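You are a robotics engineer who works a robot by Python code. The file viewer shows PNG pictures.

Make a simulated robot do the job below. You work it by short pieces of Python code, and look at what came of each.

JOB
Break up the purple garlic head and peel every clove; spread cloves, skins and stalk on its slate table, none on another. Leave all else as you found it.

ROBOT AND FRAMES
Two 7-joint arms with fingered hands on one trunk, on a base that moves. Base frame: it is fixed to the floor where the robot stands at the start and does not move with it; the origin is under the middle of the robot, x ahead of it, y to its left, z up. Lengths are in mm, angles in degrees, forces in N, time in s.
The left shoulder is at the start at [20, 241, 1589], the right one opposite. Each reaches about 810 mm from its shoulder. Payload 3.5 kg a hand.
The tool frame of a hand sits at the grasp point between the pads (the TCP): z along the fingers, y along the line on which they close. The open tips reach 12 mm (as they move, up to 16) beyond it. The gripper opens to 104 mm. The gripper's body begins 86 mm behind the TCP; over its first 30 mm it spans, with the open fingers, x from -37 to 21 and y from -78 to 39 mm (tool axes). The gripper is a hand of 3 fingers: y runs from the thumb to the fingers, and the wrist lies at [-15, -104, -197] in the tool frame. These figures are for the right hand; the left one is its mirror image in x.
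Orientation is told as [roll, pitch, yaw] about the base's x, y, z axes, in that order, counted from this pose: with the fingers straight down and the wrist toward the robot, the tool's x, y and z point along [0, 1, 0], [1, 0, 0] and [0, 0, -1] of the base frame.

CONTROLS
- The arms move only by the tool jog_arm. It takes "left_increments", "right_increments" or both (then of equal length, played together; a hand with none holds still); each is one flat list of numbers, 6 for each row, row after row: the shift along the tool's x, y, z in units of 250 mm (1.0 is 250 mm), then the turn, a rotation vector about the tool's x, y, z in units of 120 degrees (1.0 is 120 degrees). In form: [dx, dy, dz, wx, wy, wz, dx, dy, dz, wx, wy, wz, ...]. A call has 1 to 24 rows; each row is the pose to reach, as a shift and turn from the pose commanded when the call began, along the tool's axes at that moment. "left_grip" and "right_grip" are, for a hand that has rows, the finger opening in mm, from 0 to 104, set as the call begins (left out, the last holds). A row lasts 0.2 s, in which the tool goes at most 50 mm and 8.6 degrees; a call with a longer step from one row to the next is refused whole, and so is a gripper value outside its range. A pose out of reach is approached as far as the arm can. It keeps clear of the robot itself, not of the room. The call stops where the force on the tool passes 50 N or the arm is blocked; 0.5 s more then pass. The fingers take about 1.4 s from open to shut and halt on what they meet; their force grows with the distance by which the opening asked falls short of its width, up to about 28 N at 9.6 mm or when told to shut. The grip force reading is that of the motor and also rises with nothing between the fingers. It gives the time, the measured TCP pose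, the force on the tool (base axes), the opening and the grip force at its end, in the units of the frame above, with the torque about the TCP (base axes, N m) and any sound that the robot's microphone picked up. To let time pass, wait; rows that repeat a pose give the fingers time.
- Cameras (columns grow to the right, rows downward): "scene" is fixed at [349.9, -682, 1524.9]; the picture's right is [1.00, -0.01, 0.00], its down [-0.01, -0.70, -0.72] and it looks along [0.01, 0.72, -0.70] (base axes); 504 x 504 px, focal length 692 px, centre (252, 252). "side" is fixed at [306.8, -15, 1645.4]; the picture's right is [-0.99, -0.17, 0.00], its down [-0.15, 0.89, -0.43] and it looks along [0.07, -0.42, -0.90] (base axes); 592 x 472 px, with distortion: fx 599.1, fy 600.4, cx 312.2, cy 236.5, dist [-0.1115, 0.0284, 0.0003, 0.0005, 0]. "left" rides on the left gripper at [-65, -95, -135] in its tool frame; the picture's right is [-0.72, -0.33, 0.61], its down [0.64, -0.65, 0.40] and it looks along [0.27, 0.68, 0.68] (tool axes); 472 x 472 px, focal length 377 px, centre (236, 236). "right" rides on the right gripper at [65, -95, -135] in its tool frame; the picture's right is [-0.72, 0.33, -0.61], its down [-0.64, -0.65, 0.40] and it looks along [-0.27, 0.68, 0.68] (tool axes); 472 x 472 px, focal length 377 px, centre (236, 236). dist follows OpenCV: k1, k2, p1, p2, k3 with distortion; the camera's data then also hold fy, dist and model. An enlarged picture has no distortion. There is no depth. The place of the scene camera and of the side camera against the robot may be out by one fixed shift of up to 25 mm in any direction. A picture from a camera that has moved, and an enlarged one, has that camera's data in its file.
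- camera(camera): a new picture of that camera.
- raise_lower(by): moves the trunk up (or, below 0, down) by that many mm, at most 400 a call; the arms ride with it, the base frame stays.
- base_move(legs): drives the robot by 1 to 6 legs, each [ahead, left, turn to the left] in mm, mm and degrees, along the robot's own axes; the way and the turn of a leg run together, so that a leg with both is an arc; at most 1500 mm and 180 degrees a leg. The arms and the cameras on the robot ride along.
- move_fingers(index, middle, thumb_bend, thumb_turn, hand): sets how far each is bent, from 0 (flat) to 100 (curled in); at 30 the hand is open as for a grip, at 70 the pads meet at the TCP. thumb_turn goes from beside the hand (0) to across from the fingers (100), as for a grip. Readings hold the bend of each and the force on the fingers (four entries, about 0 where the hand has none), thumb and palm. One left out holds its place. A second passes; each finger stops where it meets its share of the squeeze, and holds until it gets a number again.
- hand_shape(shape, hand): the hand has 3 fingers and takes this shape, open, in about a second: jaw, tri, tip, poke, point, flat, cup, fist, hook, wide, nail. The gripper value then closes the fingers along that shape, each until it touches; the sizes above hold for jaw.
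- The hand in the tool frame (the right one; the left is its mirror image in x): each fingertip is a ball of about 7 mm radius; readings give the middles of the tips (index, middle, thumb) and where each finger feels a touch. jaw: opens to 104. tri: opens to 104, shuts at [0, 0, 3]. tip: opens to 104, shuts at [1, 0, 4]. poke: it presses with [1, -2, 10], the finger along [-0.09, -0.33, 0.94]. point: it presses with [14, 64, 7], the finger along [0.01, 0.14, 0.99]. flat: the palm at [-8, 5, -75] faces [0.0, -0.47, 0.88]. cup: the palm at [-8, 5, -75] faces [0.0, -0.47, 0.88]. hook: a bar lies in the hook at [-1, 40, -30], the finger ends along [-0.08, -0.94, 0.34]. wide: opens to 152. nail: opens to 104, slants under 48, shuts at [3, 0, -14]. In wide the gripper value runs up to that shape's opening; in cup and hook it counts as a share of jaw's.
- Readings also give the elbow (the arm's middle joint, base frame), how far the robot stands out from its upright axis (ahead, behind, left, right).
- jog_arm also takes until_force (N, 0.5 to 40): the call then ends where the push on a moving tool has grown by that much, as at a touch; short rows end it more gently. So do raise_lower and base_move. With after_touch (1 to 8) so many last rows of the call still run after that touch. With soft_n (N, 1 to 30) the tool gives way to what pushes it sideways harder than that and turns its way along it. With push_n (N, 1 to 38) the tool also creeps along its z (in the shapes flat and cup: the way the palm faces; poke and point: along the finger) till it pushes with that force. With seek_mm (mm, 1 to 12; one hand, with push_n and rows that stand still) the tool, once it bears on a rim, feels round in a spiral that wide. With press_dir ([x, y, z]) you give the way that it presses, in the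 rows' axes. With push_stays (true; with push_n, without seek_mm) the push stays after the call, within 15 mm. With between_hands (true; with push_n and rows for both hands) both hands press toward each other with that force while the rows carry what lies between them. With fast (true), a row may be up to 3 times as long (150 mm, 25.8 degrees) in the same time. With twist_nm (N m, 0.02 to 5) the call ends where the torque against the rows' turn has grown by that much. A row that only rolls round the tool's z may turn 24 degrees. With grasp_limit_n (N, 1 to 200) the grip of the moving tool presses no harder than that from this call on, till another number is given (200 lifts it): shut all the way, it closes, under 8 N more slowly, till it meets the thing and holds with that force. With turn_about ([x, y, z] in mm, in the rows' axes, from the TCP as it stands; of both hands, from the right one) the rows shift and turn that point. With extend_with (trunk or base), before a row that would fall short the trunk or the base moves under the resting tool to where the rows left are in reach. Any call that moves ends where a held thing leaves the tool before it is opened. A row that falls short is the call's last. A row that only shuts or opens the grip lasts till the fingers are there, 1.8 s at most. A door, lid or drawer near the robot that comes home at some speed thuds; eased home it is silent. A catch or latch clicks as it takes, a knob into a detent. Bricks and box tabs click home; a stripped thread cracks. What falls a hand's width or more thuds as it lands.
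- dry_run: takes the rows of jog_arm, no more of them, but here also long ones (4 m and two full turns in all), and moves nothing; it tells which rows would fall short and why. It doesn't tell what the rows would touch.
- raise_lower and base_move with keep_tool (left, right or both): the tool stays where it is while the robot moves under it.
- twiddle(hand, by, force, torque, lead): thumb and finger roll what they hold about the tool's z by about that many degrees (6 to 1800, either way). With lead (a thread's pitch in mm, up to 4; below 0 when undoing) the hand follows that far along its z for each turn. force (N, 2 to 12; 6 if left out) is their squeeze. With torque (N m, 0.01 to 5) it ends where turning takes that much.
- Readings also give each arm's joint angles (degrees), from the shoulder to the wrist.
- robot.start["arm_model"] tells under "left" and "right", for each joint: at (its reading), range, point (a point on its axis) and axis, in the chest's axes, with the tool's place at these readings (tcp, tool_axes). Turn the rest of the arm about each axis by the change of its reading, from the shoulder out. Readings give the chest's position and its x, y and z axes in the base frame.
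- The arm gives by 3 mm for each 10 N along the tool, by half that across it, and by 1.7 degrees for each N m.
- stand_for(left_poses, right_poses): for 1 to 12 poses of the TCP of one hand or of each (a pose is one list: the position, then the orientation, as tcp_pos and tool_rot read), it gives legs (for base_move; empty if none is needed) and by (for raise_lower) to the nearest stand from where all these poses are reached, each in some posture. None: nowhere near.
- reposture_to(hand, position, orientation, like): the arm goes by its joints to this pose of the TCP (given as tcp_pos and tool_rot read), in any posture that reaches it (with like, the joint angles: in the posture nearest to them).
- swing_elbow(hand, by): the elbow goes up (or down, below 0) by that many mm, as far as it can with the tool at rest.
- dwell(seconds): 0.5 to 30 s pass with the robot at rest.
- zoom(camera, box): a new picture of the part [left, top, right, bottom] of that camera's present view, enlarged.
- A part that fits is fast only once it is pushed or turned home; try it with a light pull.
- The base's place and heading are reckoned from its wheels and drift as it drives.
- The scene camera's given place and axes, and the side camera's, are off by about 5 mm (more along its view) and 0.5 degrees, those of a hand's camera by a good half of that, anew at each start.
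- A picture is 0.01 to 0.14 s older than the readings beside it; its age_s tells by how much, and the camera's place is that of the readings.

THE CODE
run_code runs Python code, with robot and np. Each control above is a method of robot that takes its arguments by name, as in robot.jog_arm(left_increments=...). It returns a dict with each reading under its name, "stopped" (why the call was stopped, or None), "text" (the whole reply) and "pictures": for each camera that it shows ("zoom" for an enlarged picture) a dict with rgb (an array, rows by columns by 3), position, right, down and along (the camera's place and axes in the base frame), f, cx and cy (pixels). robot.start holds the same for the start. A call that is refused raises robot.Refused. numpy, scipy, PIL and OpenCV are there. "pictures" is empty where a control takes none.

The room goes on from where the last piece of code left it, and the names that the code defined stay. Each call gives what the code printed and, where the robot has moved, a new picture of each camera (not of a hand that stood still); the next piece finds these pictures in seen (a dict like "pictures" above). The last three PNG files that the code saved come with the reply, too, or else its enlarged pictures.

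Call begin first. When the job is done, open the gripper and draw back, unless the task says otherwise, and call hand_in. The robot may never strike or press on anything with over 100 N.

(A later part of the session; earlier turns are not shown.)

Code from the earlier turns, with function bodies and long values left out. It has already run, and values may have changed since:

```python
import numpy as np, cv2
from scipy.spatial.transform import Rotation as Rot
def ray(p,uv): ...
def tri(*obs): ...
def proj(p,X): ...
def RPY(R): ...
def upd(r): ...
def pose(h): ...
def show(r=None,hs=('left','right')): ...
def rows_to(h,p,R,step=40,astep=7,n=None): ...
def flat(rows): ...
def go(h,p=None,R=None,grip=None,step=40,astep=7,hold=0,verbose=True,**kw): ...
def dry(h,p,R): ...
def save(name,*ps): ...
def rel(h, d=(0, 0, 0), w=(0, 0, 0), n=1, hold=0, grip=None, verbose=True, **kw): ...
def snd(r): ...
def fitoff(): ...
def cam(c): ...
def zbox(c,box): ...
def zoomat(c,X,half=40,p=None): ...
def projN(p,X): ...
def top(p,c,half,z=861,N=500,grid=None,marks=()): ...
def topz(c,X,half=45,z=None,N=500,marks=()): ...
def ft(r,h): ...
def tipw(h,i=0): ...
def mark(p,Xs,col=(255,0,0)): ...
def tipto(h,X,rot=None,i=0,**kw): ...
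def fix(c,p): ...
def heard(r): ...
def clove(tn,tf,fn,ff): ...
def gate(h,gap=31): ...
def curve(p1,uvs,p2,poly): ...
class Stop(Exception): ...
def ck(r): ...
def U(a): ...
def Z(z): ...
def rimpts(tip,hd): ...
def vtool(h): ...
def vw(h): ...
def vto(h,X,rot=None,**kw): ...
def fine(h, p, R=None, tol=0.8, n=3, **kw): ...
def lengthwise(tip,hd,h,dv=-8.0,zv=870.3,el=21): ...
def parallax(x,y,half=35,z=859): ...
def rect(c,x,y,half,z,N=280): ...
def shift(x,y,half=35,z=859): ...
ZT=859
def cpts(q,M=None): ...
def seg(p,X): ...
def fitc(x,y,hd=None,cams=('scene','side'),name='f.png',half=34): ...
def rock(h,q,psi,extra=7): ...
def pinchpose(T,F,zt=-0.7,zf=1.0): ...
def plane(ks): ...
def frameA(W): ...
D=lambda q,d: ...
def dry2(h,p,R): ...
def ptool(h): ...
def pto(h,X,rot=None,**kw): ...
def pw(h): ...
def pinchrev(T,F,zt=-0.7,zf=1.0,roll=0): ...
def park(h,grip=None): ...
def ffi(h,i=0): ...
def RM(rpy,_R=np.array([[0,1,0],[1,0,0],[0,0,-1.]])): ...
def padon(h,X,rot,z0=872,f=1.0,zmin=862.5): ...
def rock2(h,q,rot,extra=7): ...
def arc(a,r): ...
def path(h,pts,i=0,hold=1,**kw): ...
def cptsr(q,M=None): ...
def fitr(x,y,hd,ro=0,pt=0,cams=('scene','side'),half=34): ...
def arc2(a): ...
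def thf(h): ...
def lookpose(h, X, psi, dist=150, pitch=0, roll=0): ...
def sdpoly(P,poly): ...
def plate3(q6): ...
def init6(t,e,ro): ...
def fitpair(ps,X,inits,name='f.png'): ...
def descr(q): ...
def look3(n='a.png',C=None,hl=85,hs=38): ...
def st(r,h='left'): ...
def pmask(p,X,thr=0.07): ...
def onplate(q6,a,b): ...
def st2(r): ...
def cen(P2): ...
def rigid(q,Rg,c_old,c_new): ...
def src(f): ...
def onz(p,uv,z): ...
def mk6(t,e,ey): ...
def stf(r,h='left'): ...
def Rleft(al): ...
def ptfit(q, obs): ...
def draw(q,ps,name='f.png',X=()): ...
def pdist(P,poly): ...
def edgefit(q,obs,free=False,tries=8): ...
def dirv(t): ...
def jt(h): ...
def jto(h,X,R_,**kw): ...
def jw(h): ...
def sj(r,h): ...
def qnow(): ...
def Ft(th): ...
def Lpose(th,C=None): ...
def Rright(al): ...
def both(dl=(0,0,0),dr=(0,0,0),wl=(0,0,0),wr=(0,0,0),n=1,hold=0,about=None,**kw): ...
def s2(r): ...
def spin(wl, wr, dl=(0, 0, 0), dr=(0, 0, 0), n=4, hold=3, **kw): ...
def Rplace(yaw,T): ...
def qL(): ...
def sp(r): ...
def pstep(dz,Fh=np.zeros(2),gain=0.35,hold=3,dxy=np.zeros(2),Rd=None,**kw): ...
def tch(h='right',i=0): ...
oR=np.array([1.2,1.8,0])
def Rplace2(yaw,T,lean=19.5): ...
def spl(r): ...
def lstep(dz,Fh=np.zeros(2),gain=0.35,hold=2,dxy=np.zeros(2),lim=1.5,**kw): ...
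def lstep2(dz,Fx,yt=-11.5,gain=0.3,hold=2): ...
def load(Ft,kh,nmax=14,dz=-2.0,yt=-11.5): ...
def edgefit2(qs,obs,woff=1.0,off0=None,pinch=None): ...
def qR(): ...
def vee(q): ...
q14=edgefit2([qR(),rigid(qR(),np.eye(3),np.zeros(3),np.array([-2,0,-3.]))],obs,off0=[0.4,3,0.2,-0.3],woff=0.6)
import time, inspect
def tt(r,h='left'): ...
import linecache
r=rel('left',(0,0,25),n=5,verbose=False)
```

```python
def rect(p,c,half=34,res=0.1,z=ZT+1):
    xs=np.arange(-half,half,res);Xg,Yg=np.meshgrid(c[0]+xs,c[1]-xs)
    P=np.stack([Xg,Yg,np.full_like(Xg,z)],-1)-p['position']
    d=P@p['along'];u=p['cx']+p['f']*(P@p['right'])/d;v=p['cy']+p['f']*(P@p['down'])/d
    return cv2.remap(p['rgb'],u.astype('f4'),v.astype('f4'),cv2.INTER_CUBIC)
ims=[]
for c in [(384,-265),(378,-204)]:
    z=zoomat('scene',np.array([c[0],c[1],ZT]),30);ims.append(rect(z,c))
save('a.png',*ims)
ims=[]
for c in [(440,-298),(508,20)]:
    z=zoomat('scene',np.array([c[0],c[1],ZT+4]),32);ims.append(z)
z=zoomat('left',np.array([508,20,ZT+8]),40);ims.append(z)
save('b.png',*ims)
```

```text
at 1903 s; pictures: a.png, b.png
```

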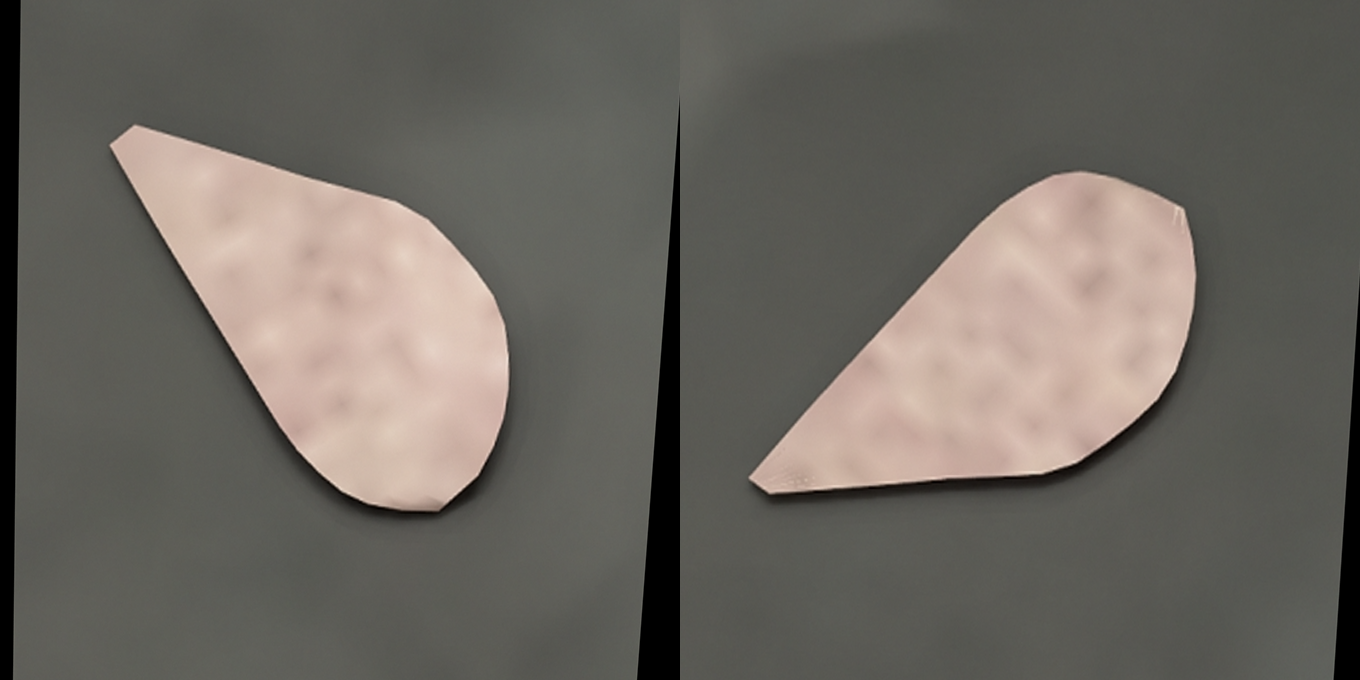

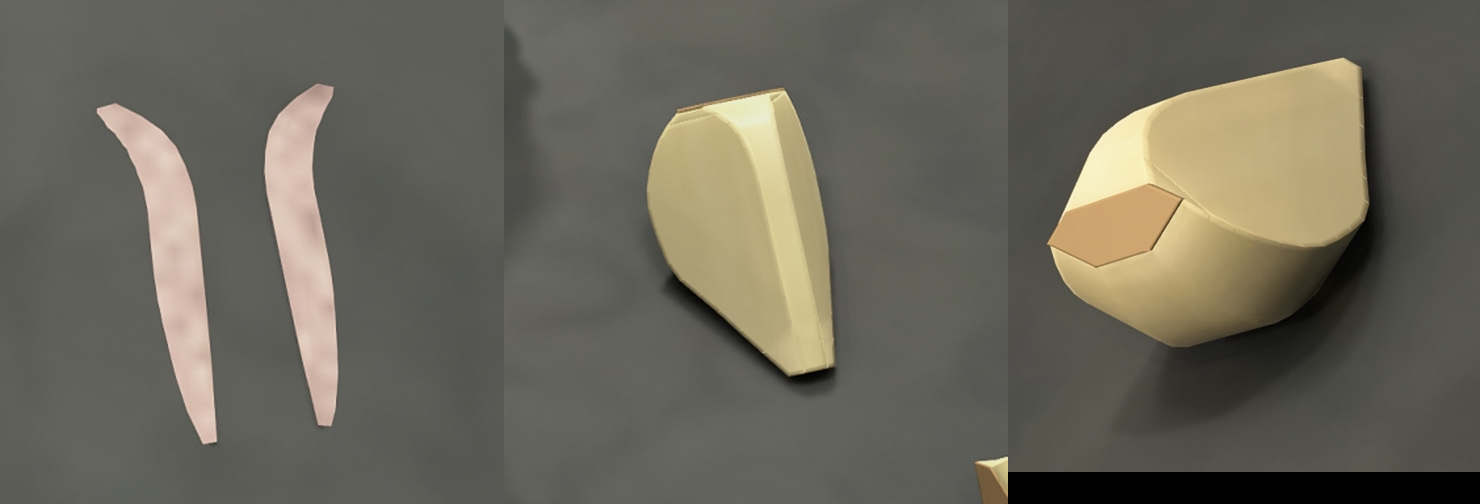

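```python
r=go('left',[425,95,965],[0,-8,-25],step=15,hold=1,verbose=False)
r=upd(robot.hand_shape(shape='jaw',hand='left'))
pR,RR=pose('right');q4=q14.copy();pinR=pw('right').copy()
print('pinch in A',plate3(q14[:6])[1].T@(pinR-oR-q14[:3]))
RA=plate3(q14[:6])[1]
RAt=plate3(mk6([0,0,0],[0,0.1,1],[0,1,0]))[1]
Rg=RAt@RA.T;Pn=np.array([430,-12,902.])
p_=Pn+Rg@(pR-pinR);R_=Rg@RR
dry2('right',p_,R_)
print(R_.round(2).tolist(), Rot.from_matrix(R_@RM([0,0,0]).T).as_euler('xyz',degrees=True))
```

```text
pinch in A [30.8 -7.3 -2.2]
right [431. -16. 901.]  right hand would fall short: row 6 (row 6: the arm is stretched; short by 1.0 mm and 6.0 degrees; the last pose is in reach with the trunk moved by -100.0 mm; with extend
[[0.13, 0.99, 0.06], [-0.0, -0.06, 1.0], [0.99, -0.13, -0.0]] [89.8  7.4 -3.6]
at 1906 s; pictures: scene, left, side
```

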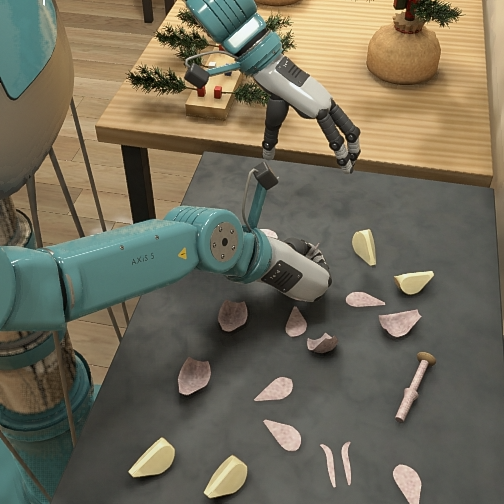

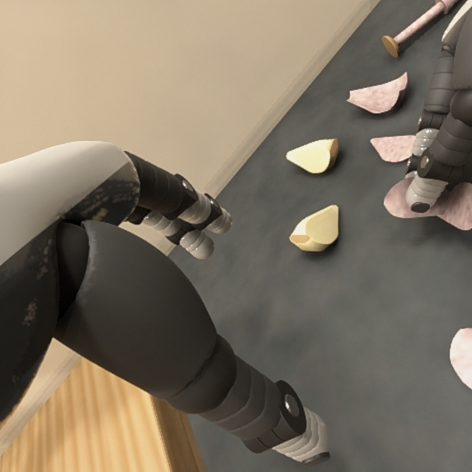

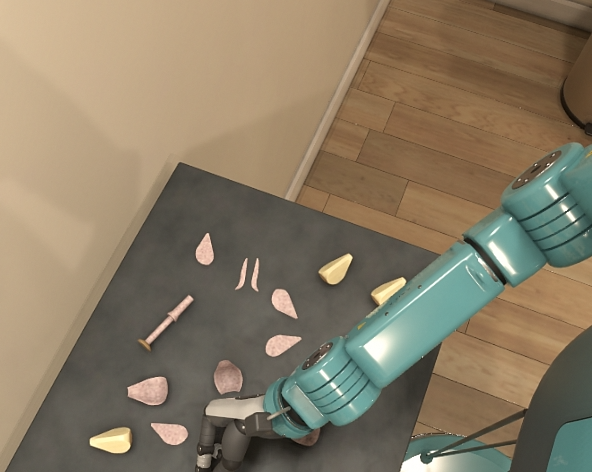

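```python
r=upd(robot.hand_shape(shape='tip',hand='left'))
r=rel('left',n=1,hold=6,grip=16,verbose=False)
RAt=plate3(mk6([0,0,0],[0,np.sin(np.radians(36)),np.cos(np.radians(36))],[0,1,0]))[1]
Rg=Rot.from_euler('z',-15,degrees=True).as_matrix()@RAt@RA.T;Pn=np.array([432,-12,902.])
p_=Pn+Rg@(pR-pinR);R_=Rg@RR
print(Rot.from_matrix(R_@RM([0,0,0]).T).as_euler('xyz',degrees=True))
dry2('right',p_,R_)
descr(rigid(q4,Rg,pinR-oR,Pn-oR))
r=rel('right',(0,0,7),n=2,verbose=False)
r=go('right',p_,R_,step=5,astep=5,hold=2,verbose=False);st(r,'right')
def RLon(q6,al=0):
    Rm=plate3(q6)[1];z=-(Rm[:,0]*np.cos(np.radians(al))+Rm[:,1]*np.sin(np.radians(al)));y=-Rm[:,2]
    return np.stack([np.cross(y,z),y,z],1)
q=qR();RL=RLon(q[:6]);PA=onplate(q[:6],45,2)
print(Rot.from_matrix(RL@RM([0,0,0]).T).as_euler('xyz',degrees=True),PA)
r=pto('left',PA-RL[:,2]*35,RL,step=15,astep=6,hold=2,until_force=4,verbose=False);st(r)
Cx=onplate(q[:6],28,0)
a=zoomat('scene',Cx+[0,0,8],40);b=zoomat('right',Cx,100);c=zoomat('left',Cx,70)
draw(q,[a,b,c],'a.png');save('b.png',a,b,c)
```

```text
[ 59.4   4.5 -21.9]
right [432. -16. 903.]  every row is in reach
P tip [425.5 -25.  872.8] ex [0.15, 0.57, 0.81] ey [0.21, 0.78, -0.59] n [-0.97, 0.26, 0.0] zmin 872.6 zmax 915.6 cross at 12.7 [427.5 -17.7 883.1] seam in plate [0.03, -1.0, 0.0]
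Q tip [442.5 -16.7 879.5] ex [-0.98, -0.0, 0.19] ey [-0.11, 0.8, -0.58] n [-0.15, -0.59, -0.79] zmin 879.1 zmax 895.3 cross at 15.0 [427.7 -16.7 882.3] seam in plate [0.32, -0.95, -0.0]
seam dir [-0.2, -0.76, 0.61] angle 89.49094747400783
[431.8 -12.4 903.2] F [0.3, 0.3, -0.6] ff 4.2 4.2 open 0.3 None 
[-36.   -0.2 -15.1] [432.6   1.8 909.2]
[435.9  20.  937. ] F [0.3, 0.3, 0.8] ff 0.1 0.0 open 14.5 None
at 1919 s; pictures: scene, right, left, side, a.png, b.png
```

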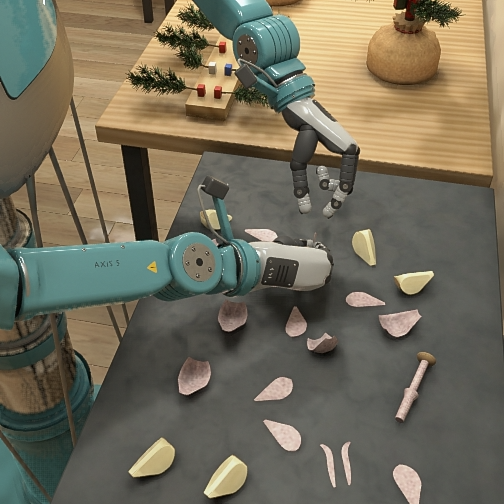

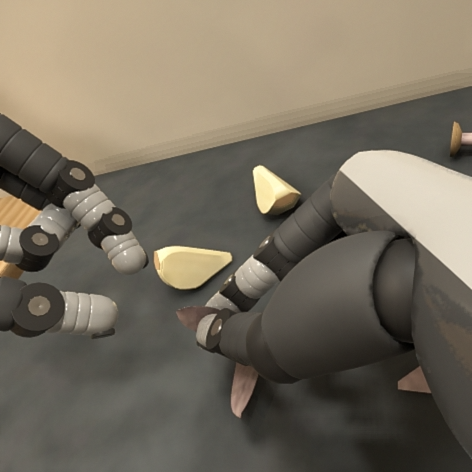

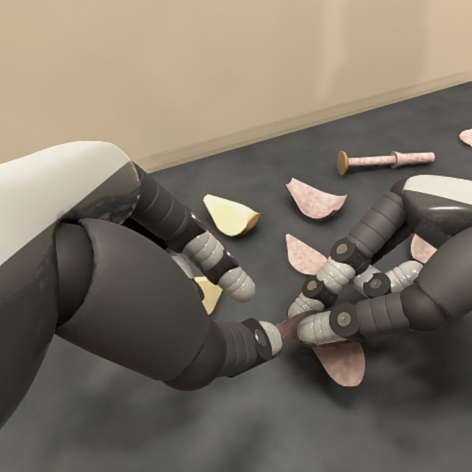

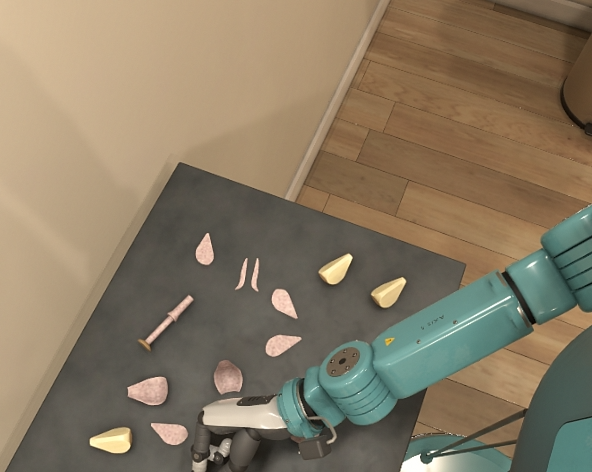

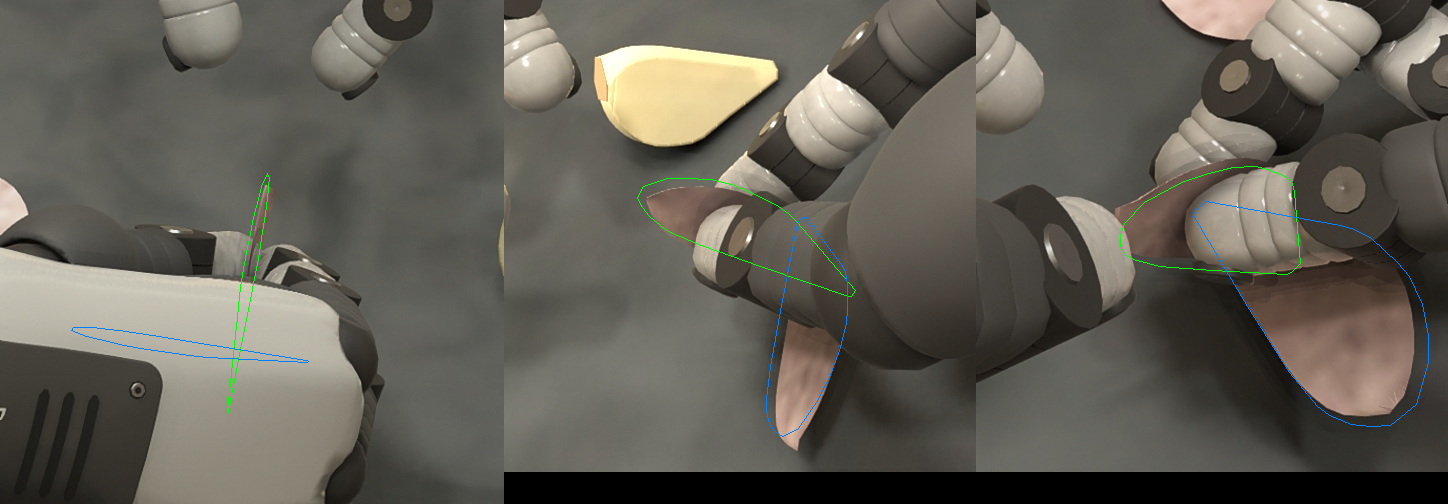

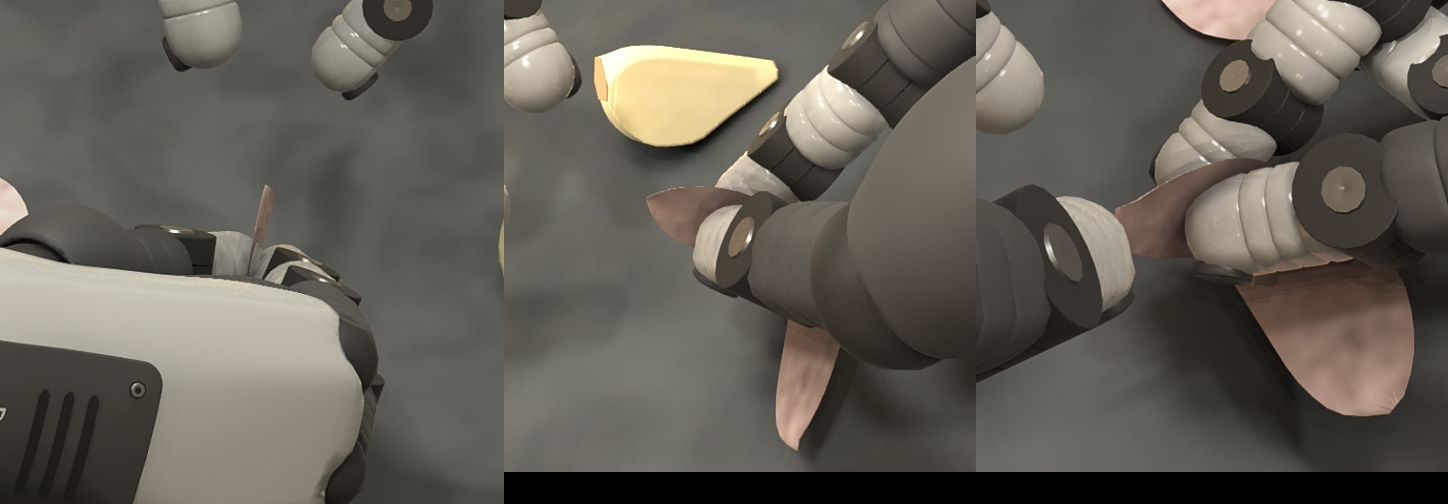

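```python
PA=onplate(q[:6],43.5,2.5)
r=pto('left',PA-RL[:,2]*10,RL,step=5,hold=1,until_force=3,verbose=False);st(r)
r=pto('left',PA,RL,step=2.5,hold=2,until_force=3,verbose=False);st(r)
a0=zoomat('scene',Cx+[0,0,12],30)
r=rel('left',(0,0,0),n=1,hold=8,grip=0,grasp_limit_n=3,verbose=False);st(r);st(r,'right');tt(r)
a=zoomat('scene',Cx+[0,0,12],30);b=zoomat('right',Cx,100);c=zoomat('left',Cx,100)
save('b.png',a0,a,b,c)
```

```text
[433.4   7.9 916.2] F [0.5, 1.0, 0.2] ff 0.1 0.1 open 14.5 None 
[433.3   2.5 905.2] F [-0.6, 0.4, 0.9] ff 0.0 0.1 open 14.5 None 
[435.3   2.  904.9] F [1.0, 1.5, -0.6] ff 3.2 2.1 open 0.0 None 
[431.3 -12.7 903.1] F [-1.0, -1.5, 0.1] ff 6.6 5.4 open 0.3 None 
   tips [[-0.2, 7.9, 4.5], [9.1, -3.0, -53.3], [-0.2, -5.0, 3.5]] touch [[-2.2, 6.1, 7.9], None, [-1.3, -0.6, 5.1]] gripF 2.7
at 1927 s; pictures: scene, left, side, b.png
```

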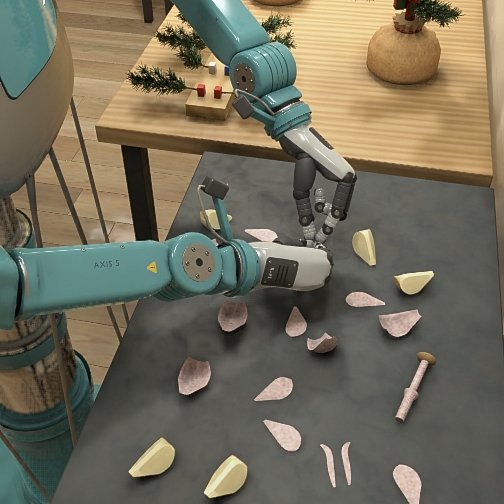

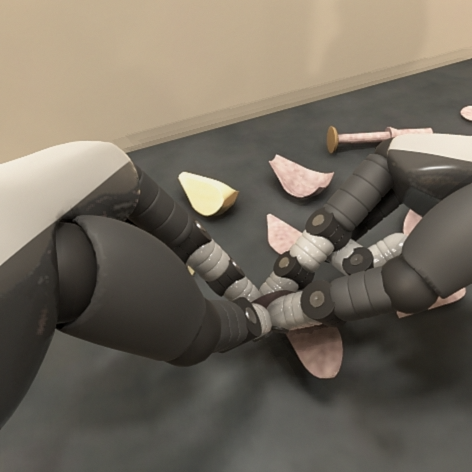

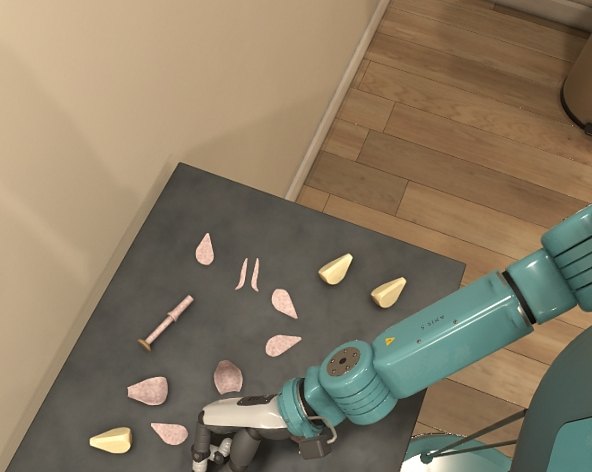

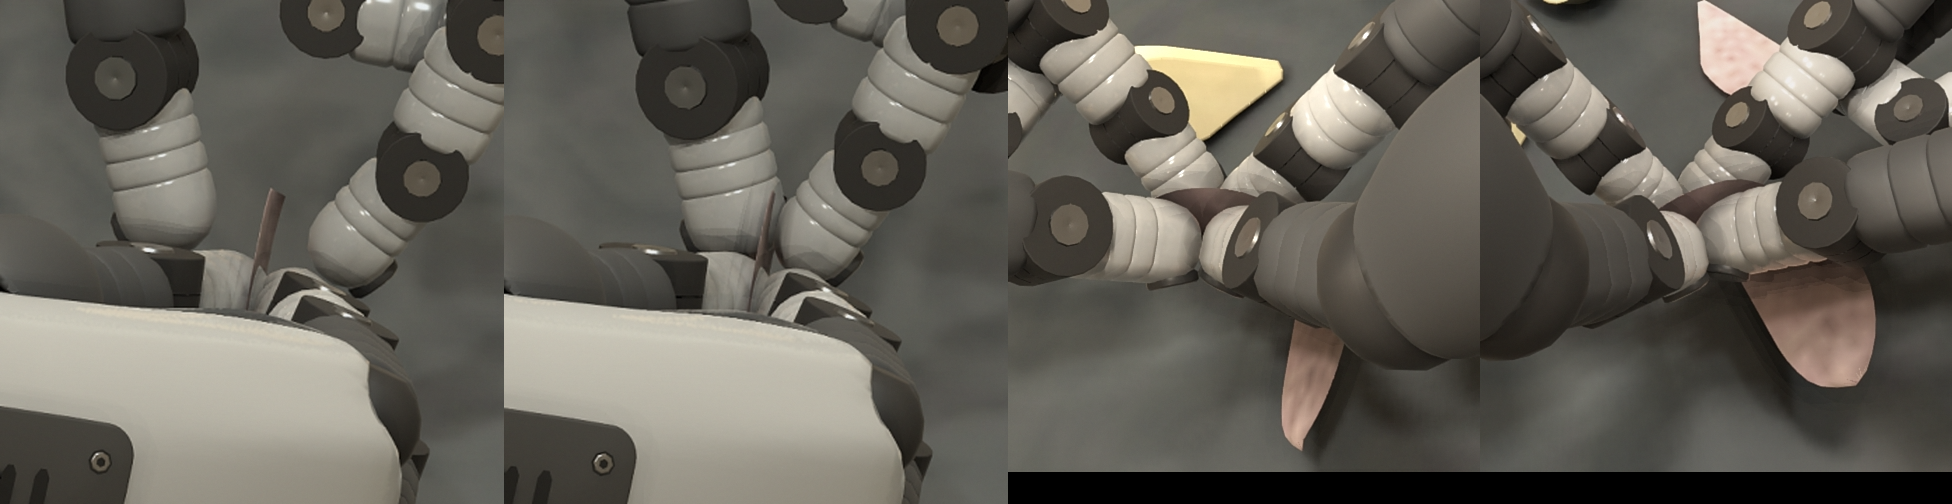

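```python
r=rel('left',-RL[:,2]*2.2,n=2,hold=4,grip=0,grasp_limit_n=3.5,verbose=False);st(r);st(r,'right');tt(r)
a=zoomat('scene',Cx+[0,0,12],30);b=zoomat('right',Cx,100);c=zoomat('left',Cx,100)
save('b.png',a,b,c)
```

```text
[434.5   2.  908.3] F [0.3, -0.7, -1.2] ff 2.6 2.2 open 0.0 None 
[431.5 -12.1 903.4] F [-0.3, 0.5, 1.1] ff 5.0 5.3 open 0.3 None 
   tips [[-0.2, 7.9, 4.5], [9.1, -3.0, -53.3], [-0.2, -5.0, 3.5]] touch [[-2.0, 4.1, 5.4], None, [-0.5, -0.3, 4.5]] gripF 3.3
at 1929 s; pictures: scene, side, b.png
```

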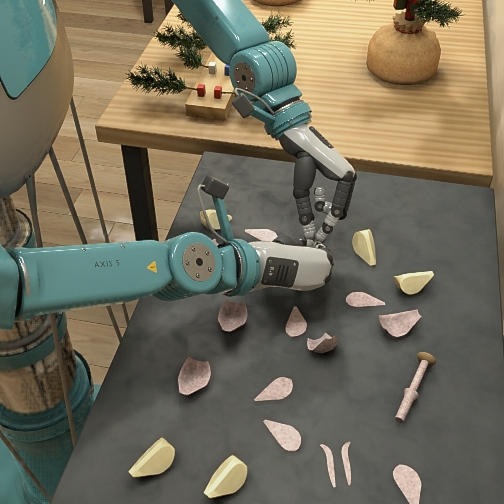

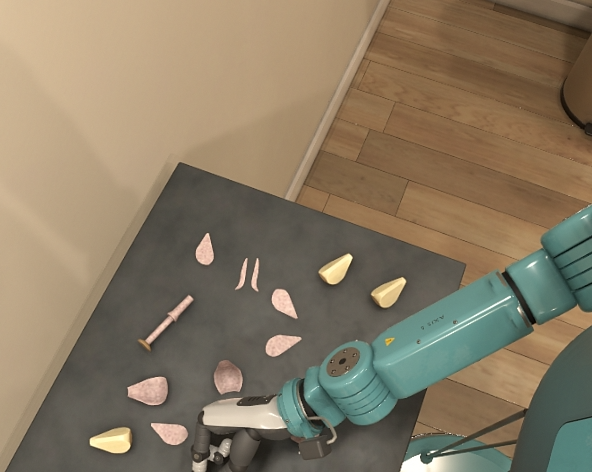

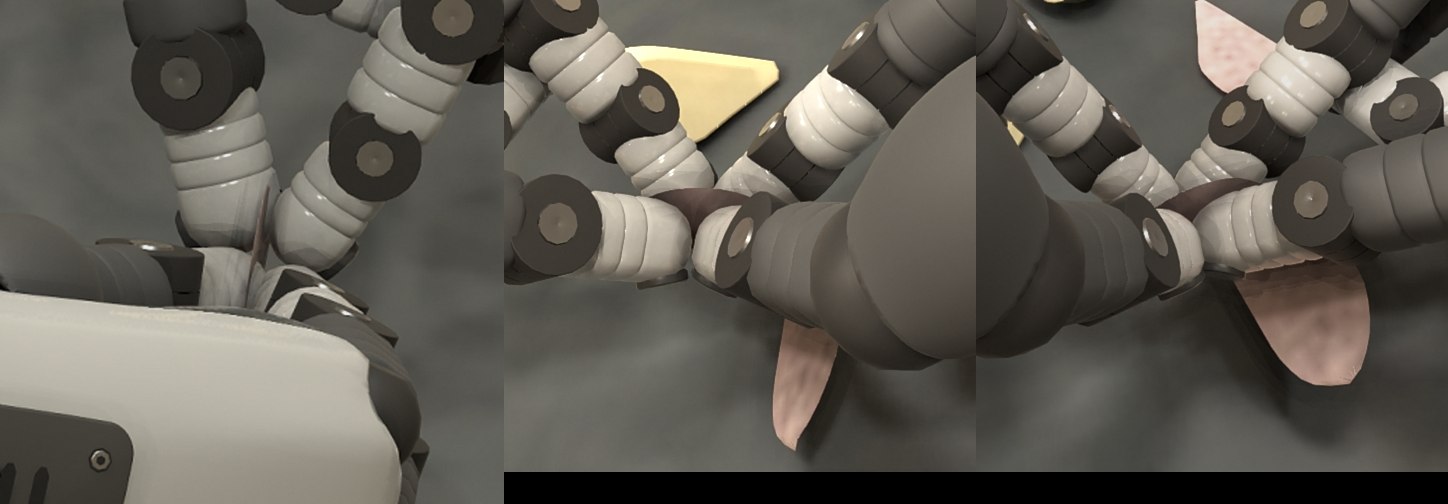

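```python
r=rel('right',n=1,hold=5,grip=7,verbose=False);st(r);st(r,'right');tt(r)
p_,R_=pose('right')
r=rel('right',-R_[:,2]*30,n=6,hold=1,verbose=False);st(r);st(r,'right');tt(r)
r=rel('right',(-10,-45,35),n=4,hold=1,verbose=False,grasp_limit_n=200);st(r);tt(r)
a=zoomat('scene',Cx+[0,0,5],36);b=zoomat('right',Cx,60);c=zoomat('left',Cx,100)
draw(q,[a,b,c],'a.png');save('b.png',a,b,c)
```

```text
[431.8   4.2 907.1] F [-1.7, 2.6, -0.9] ff 1.3 0.0 open 0.0 None 
[431.8 -11.7 901.2] F [1.5, -1.6, 1.0] ff 0.0 0.1 open 6.8 None 
   tips [[-1.6, 5.7, 4.7], [8.7, -3.7, -54.2], [0.6, -7.4, 2.6]] touch [[0.3, 0.5, 3.5], None, [-1.8, -8.1, 9.4]] gripF 3.3
[433.3   2.2 908.6] F [-0.2, -0.1, -0.1] ff 2.4 2.5 open 0.0 None 
[423.1 -33.7 916.8] F [-0.1, 0.7, 0.0] ff 0.0 0.1 open 6.7 None 
   tips [[-1.3, 6.2, 3.9], [8.7, -3.7, -54.2], [0.5, -5.5, 2.9]] touch [[-1.2, 2.4, 2.7], None, [-1.7, 1.2, 2.4]] gripF 3.1
[433.1   1.8 908.7] F [-0.5, 0.3, -0.6] ff 2.5 2.7 open 0.0 None 
   tips [[-1.3, 6.2, 3.9], [8.7, -3.7, -54.2], [0.5, -5.5, 2.9]] touch [[-1.0, 2.1, 2.1], None, [-0.9, 1.2, 1.1]] gripF 3.1
at 1934 s; pictures: scene, right, side, a.png, b.png
```

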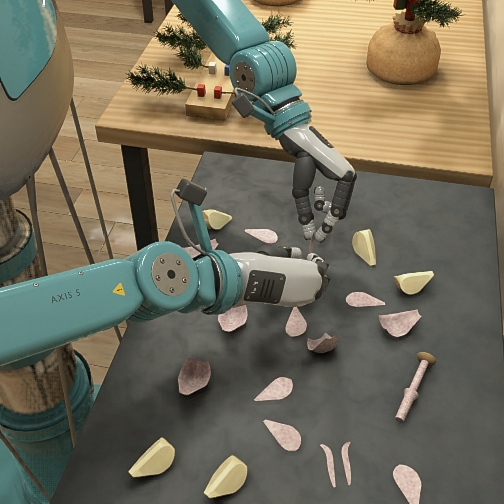

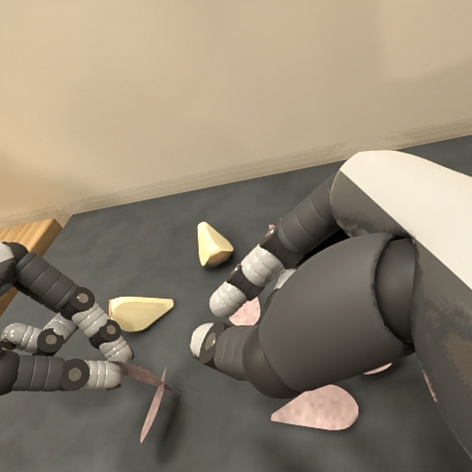

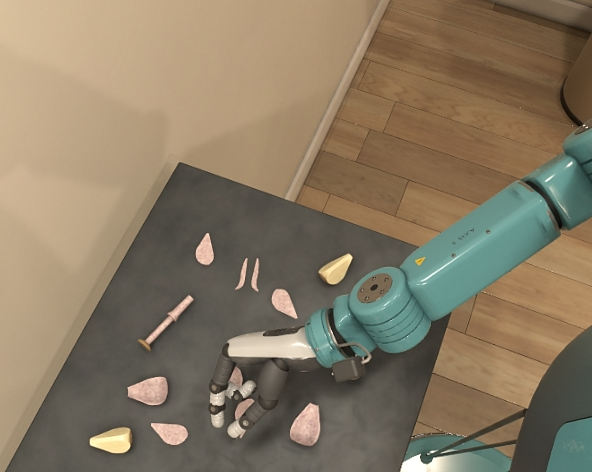

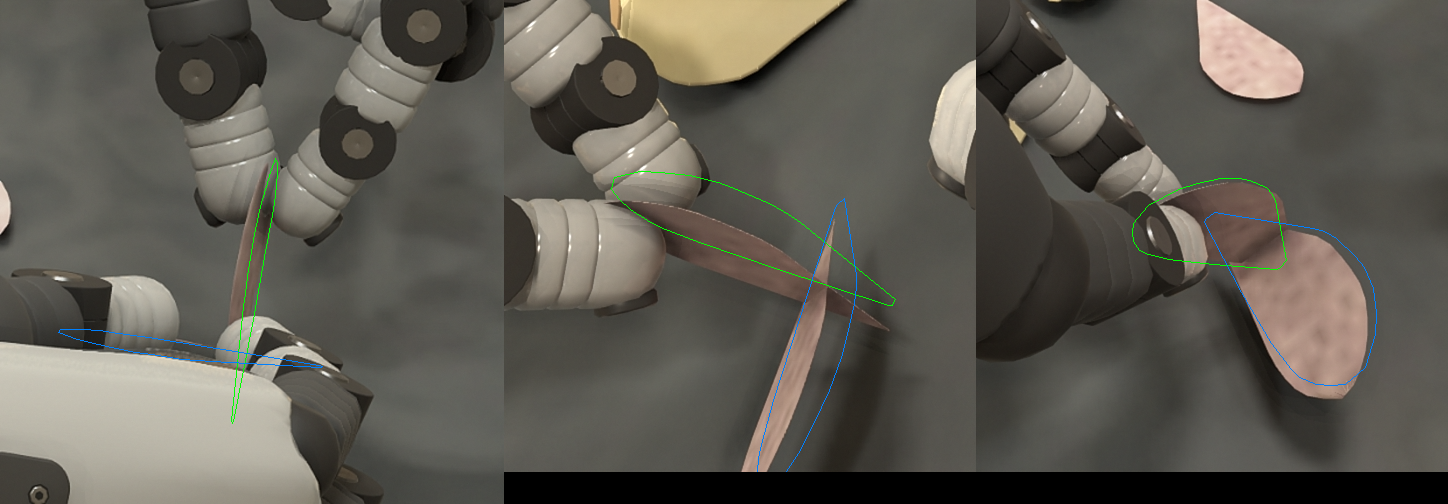

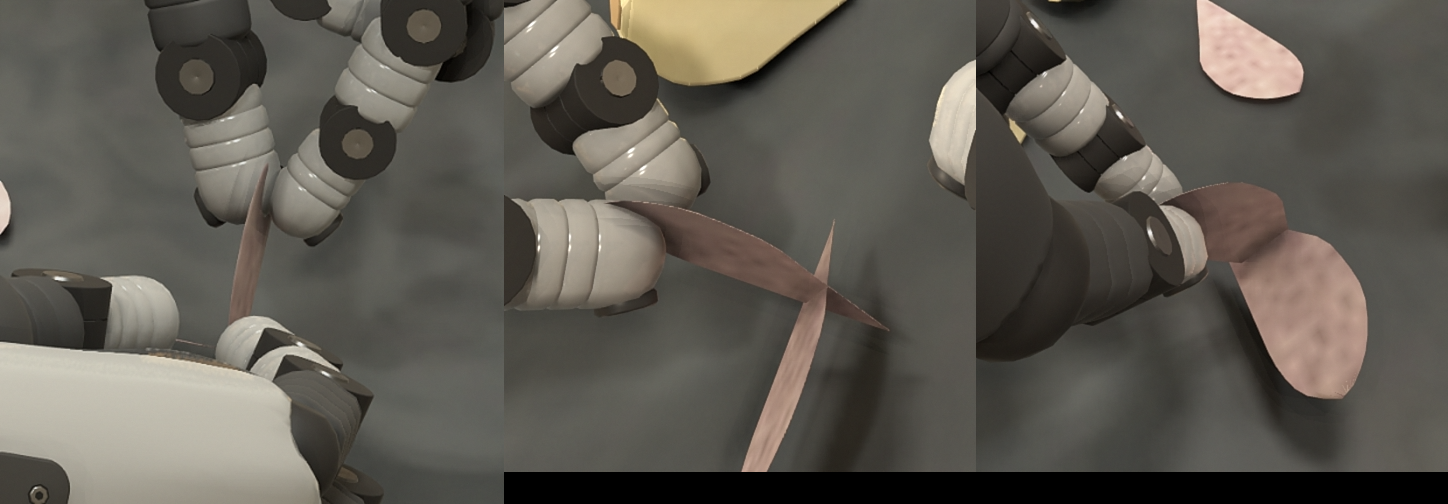

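```python
pL7,RL7=pose('left');q7=rigid(q,np.eye(3),np.zeros(3),np.array([-1.2,0,0]))
def qL():
    p_,R_=pose('left');return rigid(q7,R_@RL7.T,pL7,p_)
r=go('right',[380,-150,975],[20,0,0],step=20,astep=7,verbose=False)
Rv_=RM([5,-22,22]);pv=np.array([335,-135,945.])
dry2('right',pv,Rv_)
r=go('right',pv,Rv_,step=20,astep=7,hold=1,until_force=5,verbose=False);show(r,'right')
RLu=RM([0,0,-15])
r=pto('left',[432,-8,914],RLu,step=4,astep=5,hold=2,verbose=False);st(r);tt(r)
q=qL();descr(q);Cx=onplate(q[:6],22,0)
a=zoomat('scene',Cx+[-6,0,5],36);b=zoomat('right',Cx,60);c=zoomat('left',Cx,100)
draw(q,[a,b,c],'a.png');save('b.png',a,b,c)
```

```text
right [ 335. -135.  945.]  every row is in reach
t 1939.3 stopped None {}
  right p [334.7, -135.6, 946.5] rot [4.8, -21.7, 22.1] F [-0.3, 0.3, -0.6] T [-0.01, 0.0, -0.03] open 6.7 gf 0.2 ff [0.1, 0.1, 0.0, 0.0, 0.1, 0.1]
[434.1  -7.6 915.8] F [-0.5, 0.0, -0.3] ff 2.3 2.5 open 0.0 None 
   tips [[-2.1, 7.1, 3.7], [8.7, -3.7, -54.2], [-0.8, -6.3, 3.1]] touch [[-0.8, 0.5, 3.9], None, [-1.2, 0.0, 1.8]] gripF 2.5
P tip [432.4  -9.1 871. ] ex [-0.01, 0.01, 1.0] ey [0.27, 0.96, -0.0] n [-0.96, 0.27, -0.01] zmin 871.0 zmax 921.6 cross at 12.7 [432.3  -9.  883.7] seam in plate [0.03, -1.0, -0.0]
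Q tip [447.7  -6.9 883.8] ex [-1.0, -0.05, -0.01] ey [-0.05, 1.0, -0.04] n [0.01, -0.04, -1.0] zmin 883.1 zmax 884.2 cross at 15.0 [432.7  -7.7 883.7] seam in plate [0.32, -0.95, -0.0]
seam dir [-0.27, -0.96, 0.04] angle 89.49094747400784
at 1941 s; pictures: scene, right, left, side, a.png, b.png
```

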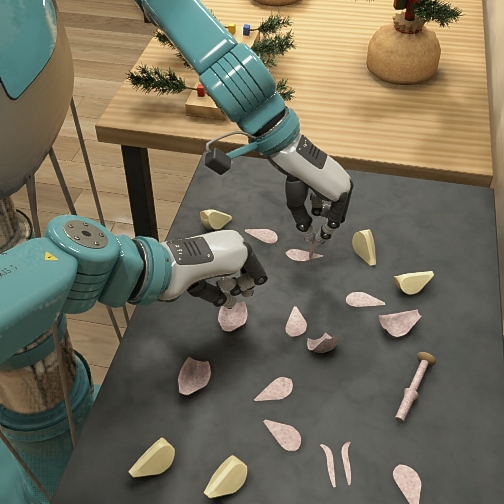

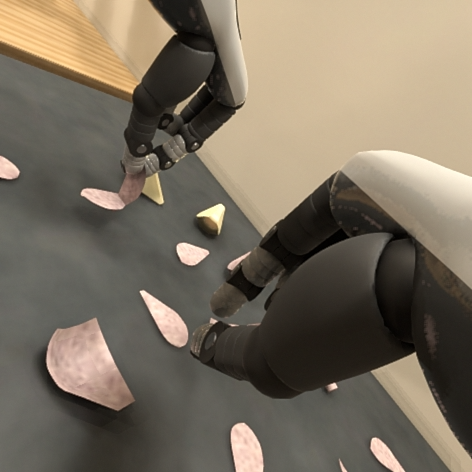

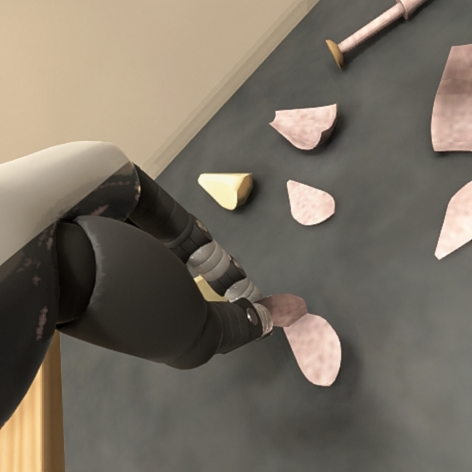

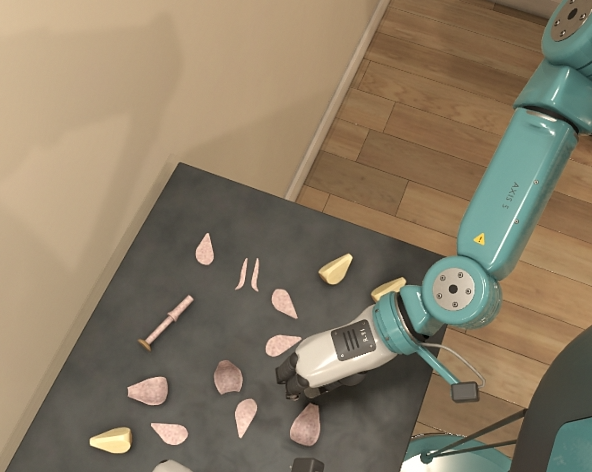

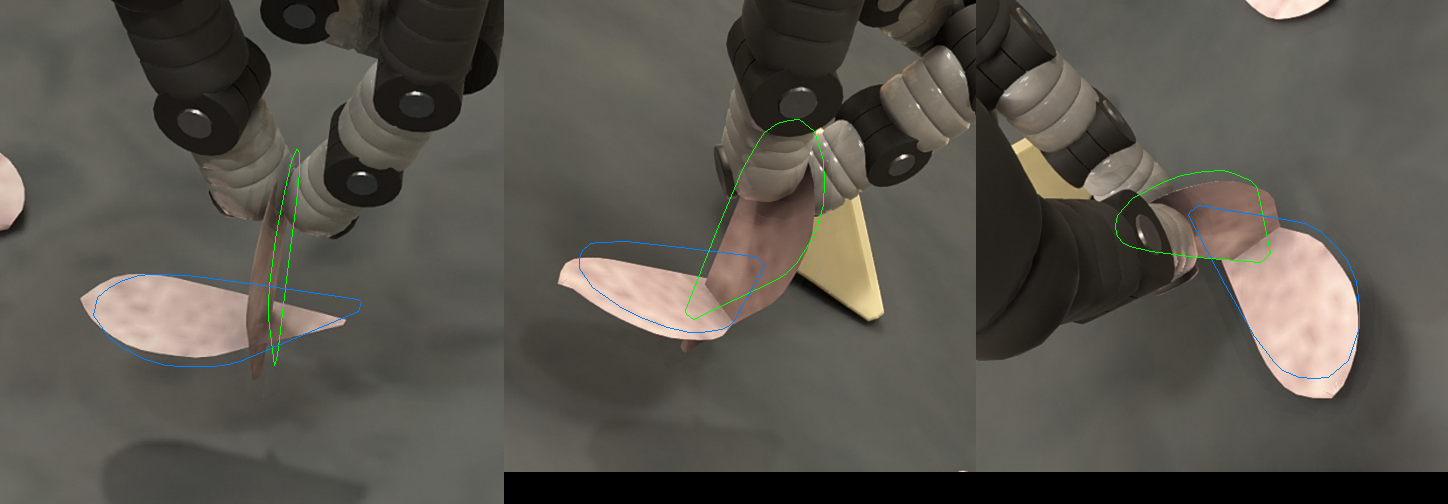

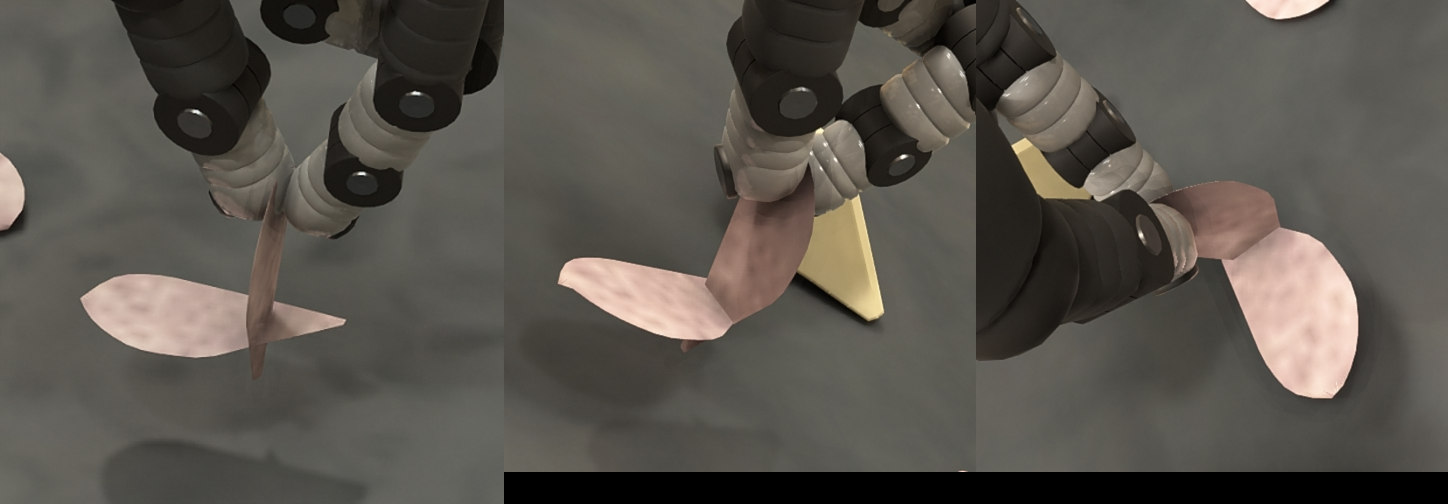

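```python
print('Atip',tri((a,(257,378)),(b,(183,349))))
print('seamR',tri((a,(247,294)),(b,(203,279)),(c,(246,260))))
print('seamB',tri((a,(250,347)),(b,(229,325)),(c,(302,227))))
print('Bend',tri((a,(81,298)),(b,(56,282)),(c,(356,398))))
print('pinch',pw('left'))
obs=[(1,a,[(81,298),(95,283),(115,275),(140,274),(190,283),(246,294),(300,308),(345,319),(344,324),(300,335),(240,349),(195,357),(150,352),(115,336),(95,320)]),
(0,a,[(254,378),(261,376),(248,330),(248,290),(255,240),(266,205),(285,225),(277,280),(268,335)]),
(1,b,[(56,282),(58,266),(70,258),(100,260),(150,270),(203,279),(229,325),(218,337),(190,338),(150,331),(100,310)]),
(0,b,[(203,279),(220,235),(235,200),(229,325),(260,307),(285,280),(302,245),(310,205),(179,348),(184,352)]),
(1,c,[(246,260),(270,312),(295,362),(315,386),(335,397),(356,398),(372,370),(382,325),(375,285),(358,252),(335,235),(302,227)]),
(0,c,[(246,260),(222,256),(302,227),(296,200),(280,186),(250,181),(210,187),(180,200)])]
q16=edgefit2([q],obs,woff=0.5);descr(q16);draw(q16,[a,b,c],'a.png')
print('pinch in A',plate3(q16[:6])[1].T@(pw('left')-q16[:3]))
```

```text
Atip (array([428.1, -15. , 869.7]), array([1.6, 1.6]))
seamR (array([428.1,  -7.7, 885.7]), array([2.3, 3.7, 3.5]))
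seamB (array([426.6, -19.7, 883. ]), array([1.5, 2.4, 1.3]))
Bend (array([395.9,  -2.6, 880.3]), array([0.9, 1.7, 1.2]))
pinch [434.1  -7.6 915.8]
rms 0.65 [-0.   3.9 -0.3  0.2]
P tip [428.7 -12.3 870.9] ex [0.05, 0.1, 0.99] ey [0.4, 0.91, -0.11] n [-0.92, 0.4, 0.0] zmin 870.9 zmax 921.2 cross at 12.7 [429.3 -11.  883.5] seam in plate [0.03, -1.0, 0.0]
Q tip [444.8 -11.2 882.7] ex [-0.99, 0.09, 0.04] ey [0.09, 0.99, -0.14] n [-0.05, -0.13, -0.99] zmin 882.6 zmax 886.3 cross at 15.0 [429.8  -9.8 883.4] seam in plate [0.32, -0.95, -0.0]
seam dir [-0.4, -0.91, 0.14] angle 89.49094747400783
pinch in A [45.4  1.4 -2.9]
at 1941 s; pictures: a.png
```

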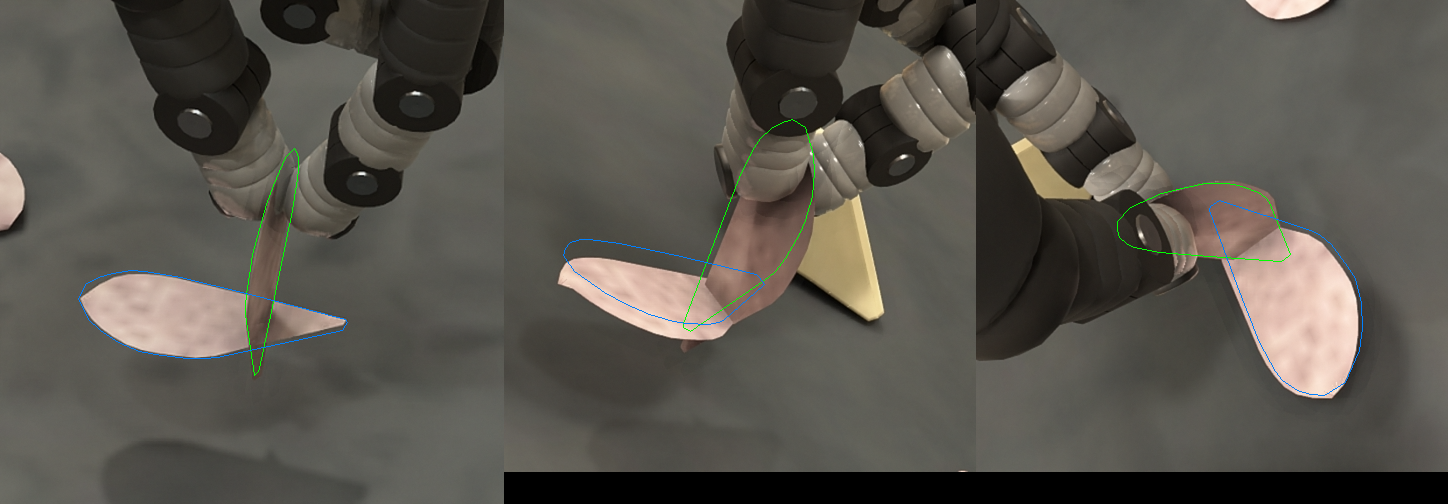

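```python
r=rel('left',(0,0,-8),n=4,hold=1,verbose=False);st(r)
r=rel('left',(0,0,-8),n=16,until_force=1.6,verbose=False);st(r)
r=rel('left',(-3,-6.5,-1.5),n=6,hold=2,verbose=False);st(r);tt(r)
Cx=np.array([426,-13,880.])
a0=zoomat('scene',Cx+[-6,0,5],36);b0=zoomat('right',Cx,60)
r=rel('left',(0,0,-10),n=10,hold=2,verbose=False);st(r);tt(r)
a=zoomat('scene',Cx+[-6,0,5],36);b=zoomat('right',Cx,60);c=zoomat('left',Cx,100)
save('a.png',a0,b0);save('b.png',a,b,c)
```

```text
[432.5  -6.6 906.7] F [-0.2, -1.2, 0.4] ff 2.3 2.4 open 0.0 None 
[433.3  -8.3 903.5] F [-0.6, 0.3, -0.3] ff 2.4 2.6 open 0.1 None stopped in row 8 (left hand): the force on the tool changed 
[429.9 -13.8 902.4] F [0.5, 0.1, 2.8] ff 2.3 2.5 open 0.4 None 
   tips [[-2.1, 7.1, 3.7], [8.7, -3.7, -54.2], [-1.2, -4.5, 2.1]] touch [[-1.0, 1.2, 2.6], None, [-0.4, 0.9, 2.6]] gripF 2.9
[431.  -14.1 892.2] F [-0.8, -0.2, 2.3] ff 2.5 2.5 open 0.4 None 
   tips [[-2.1, 7.1, 3.7], [8.7, -3.7, -54.2], [-1.2, -4.5, 2.1]] touch [[-1.8, 1.5, 3.1], None, [-0.9, 1.2, 2.6]] gripF 2.5
at 1949 s; pictures: scene, left, side, a.png, b.png
```

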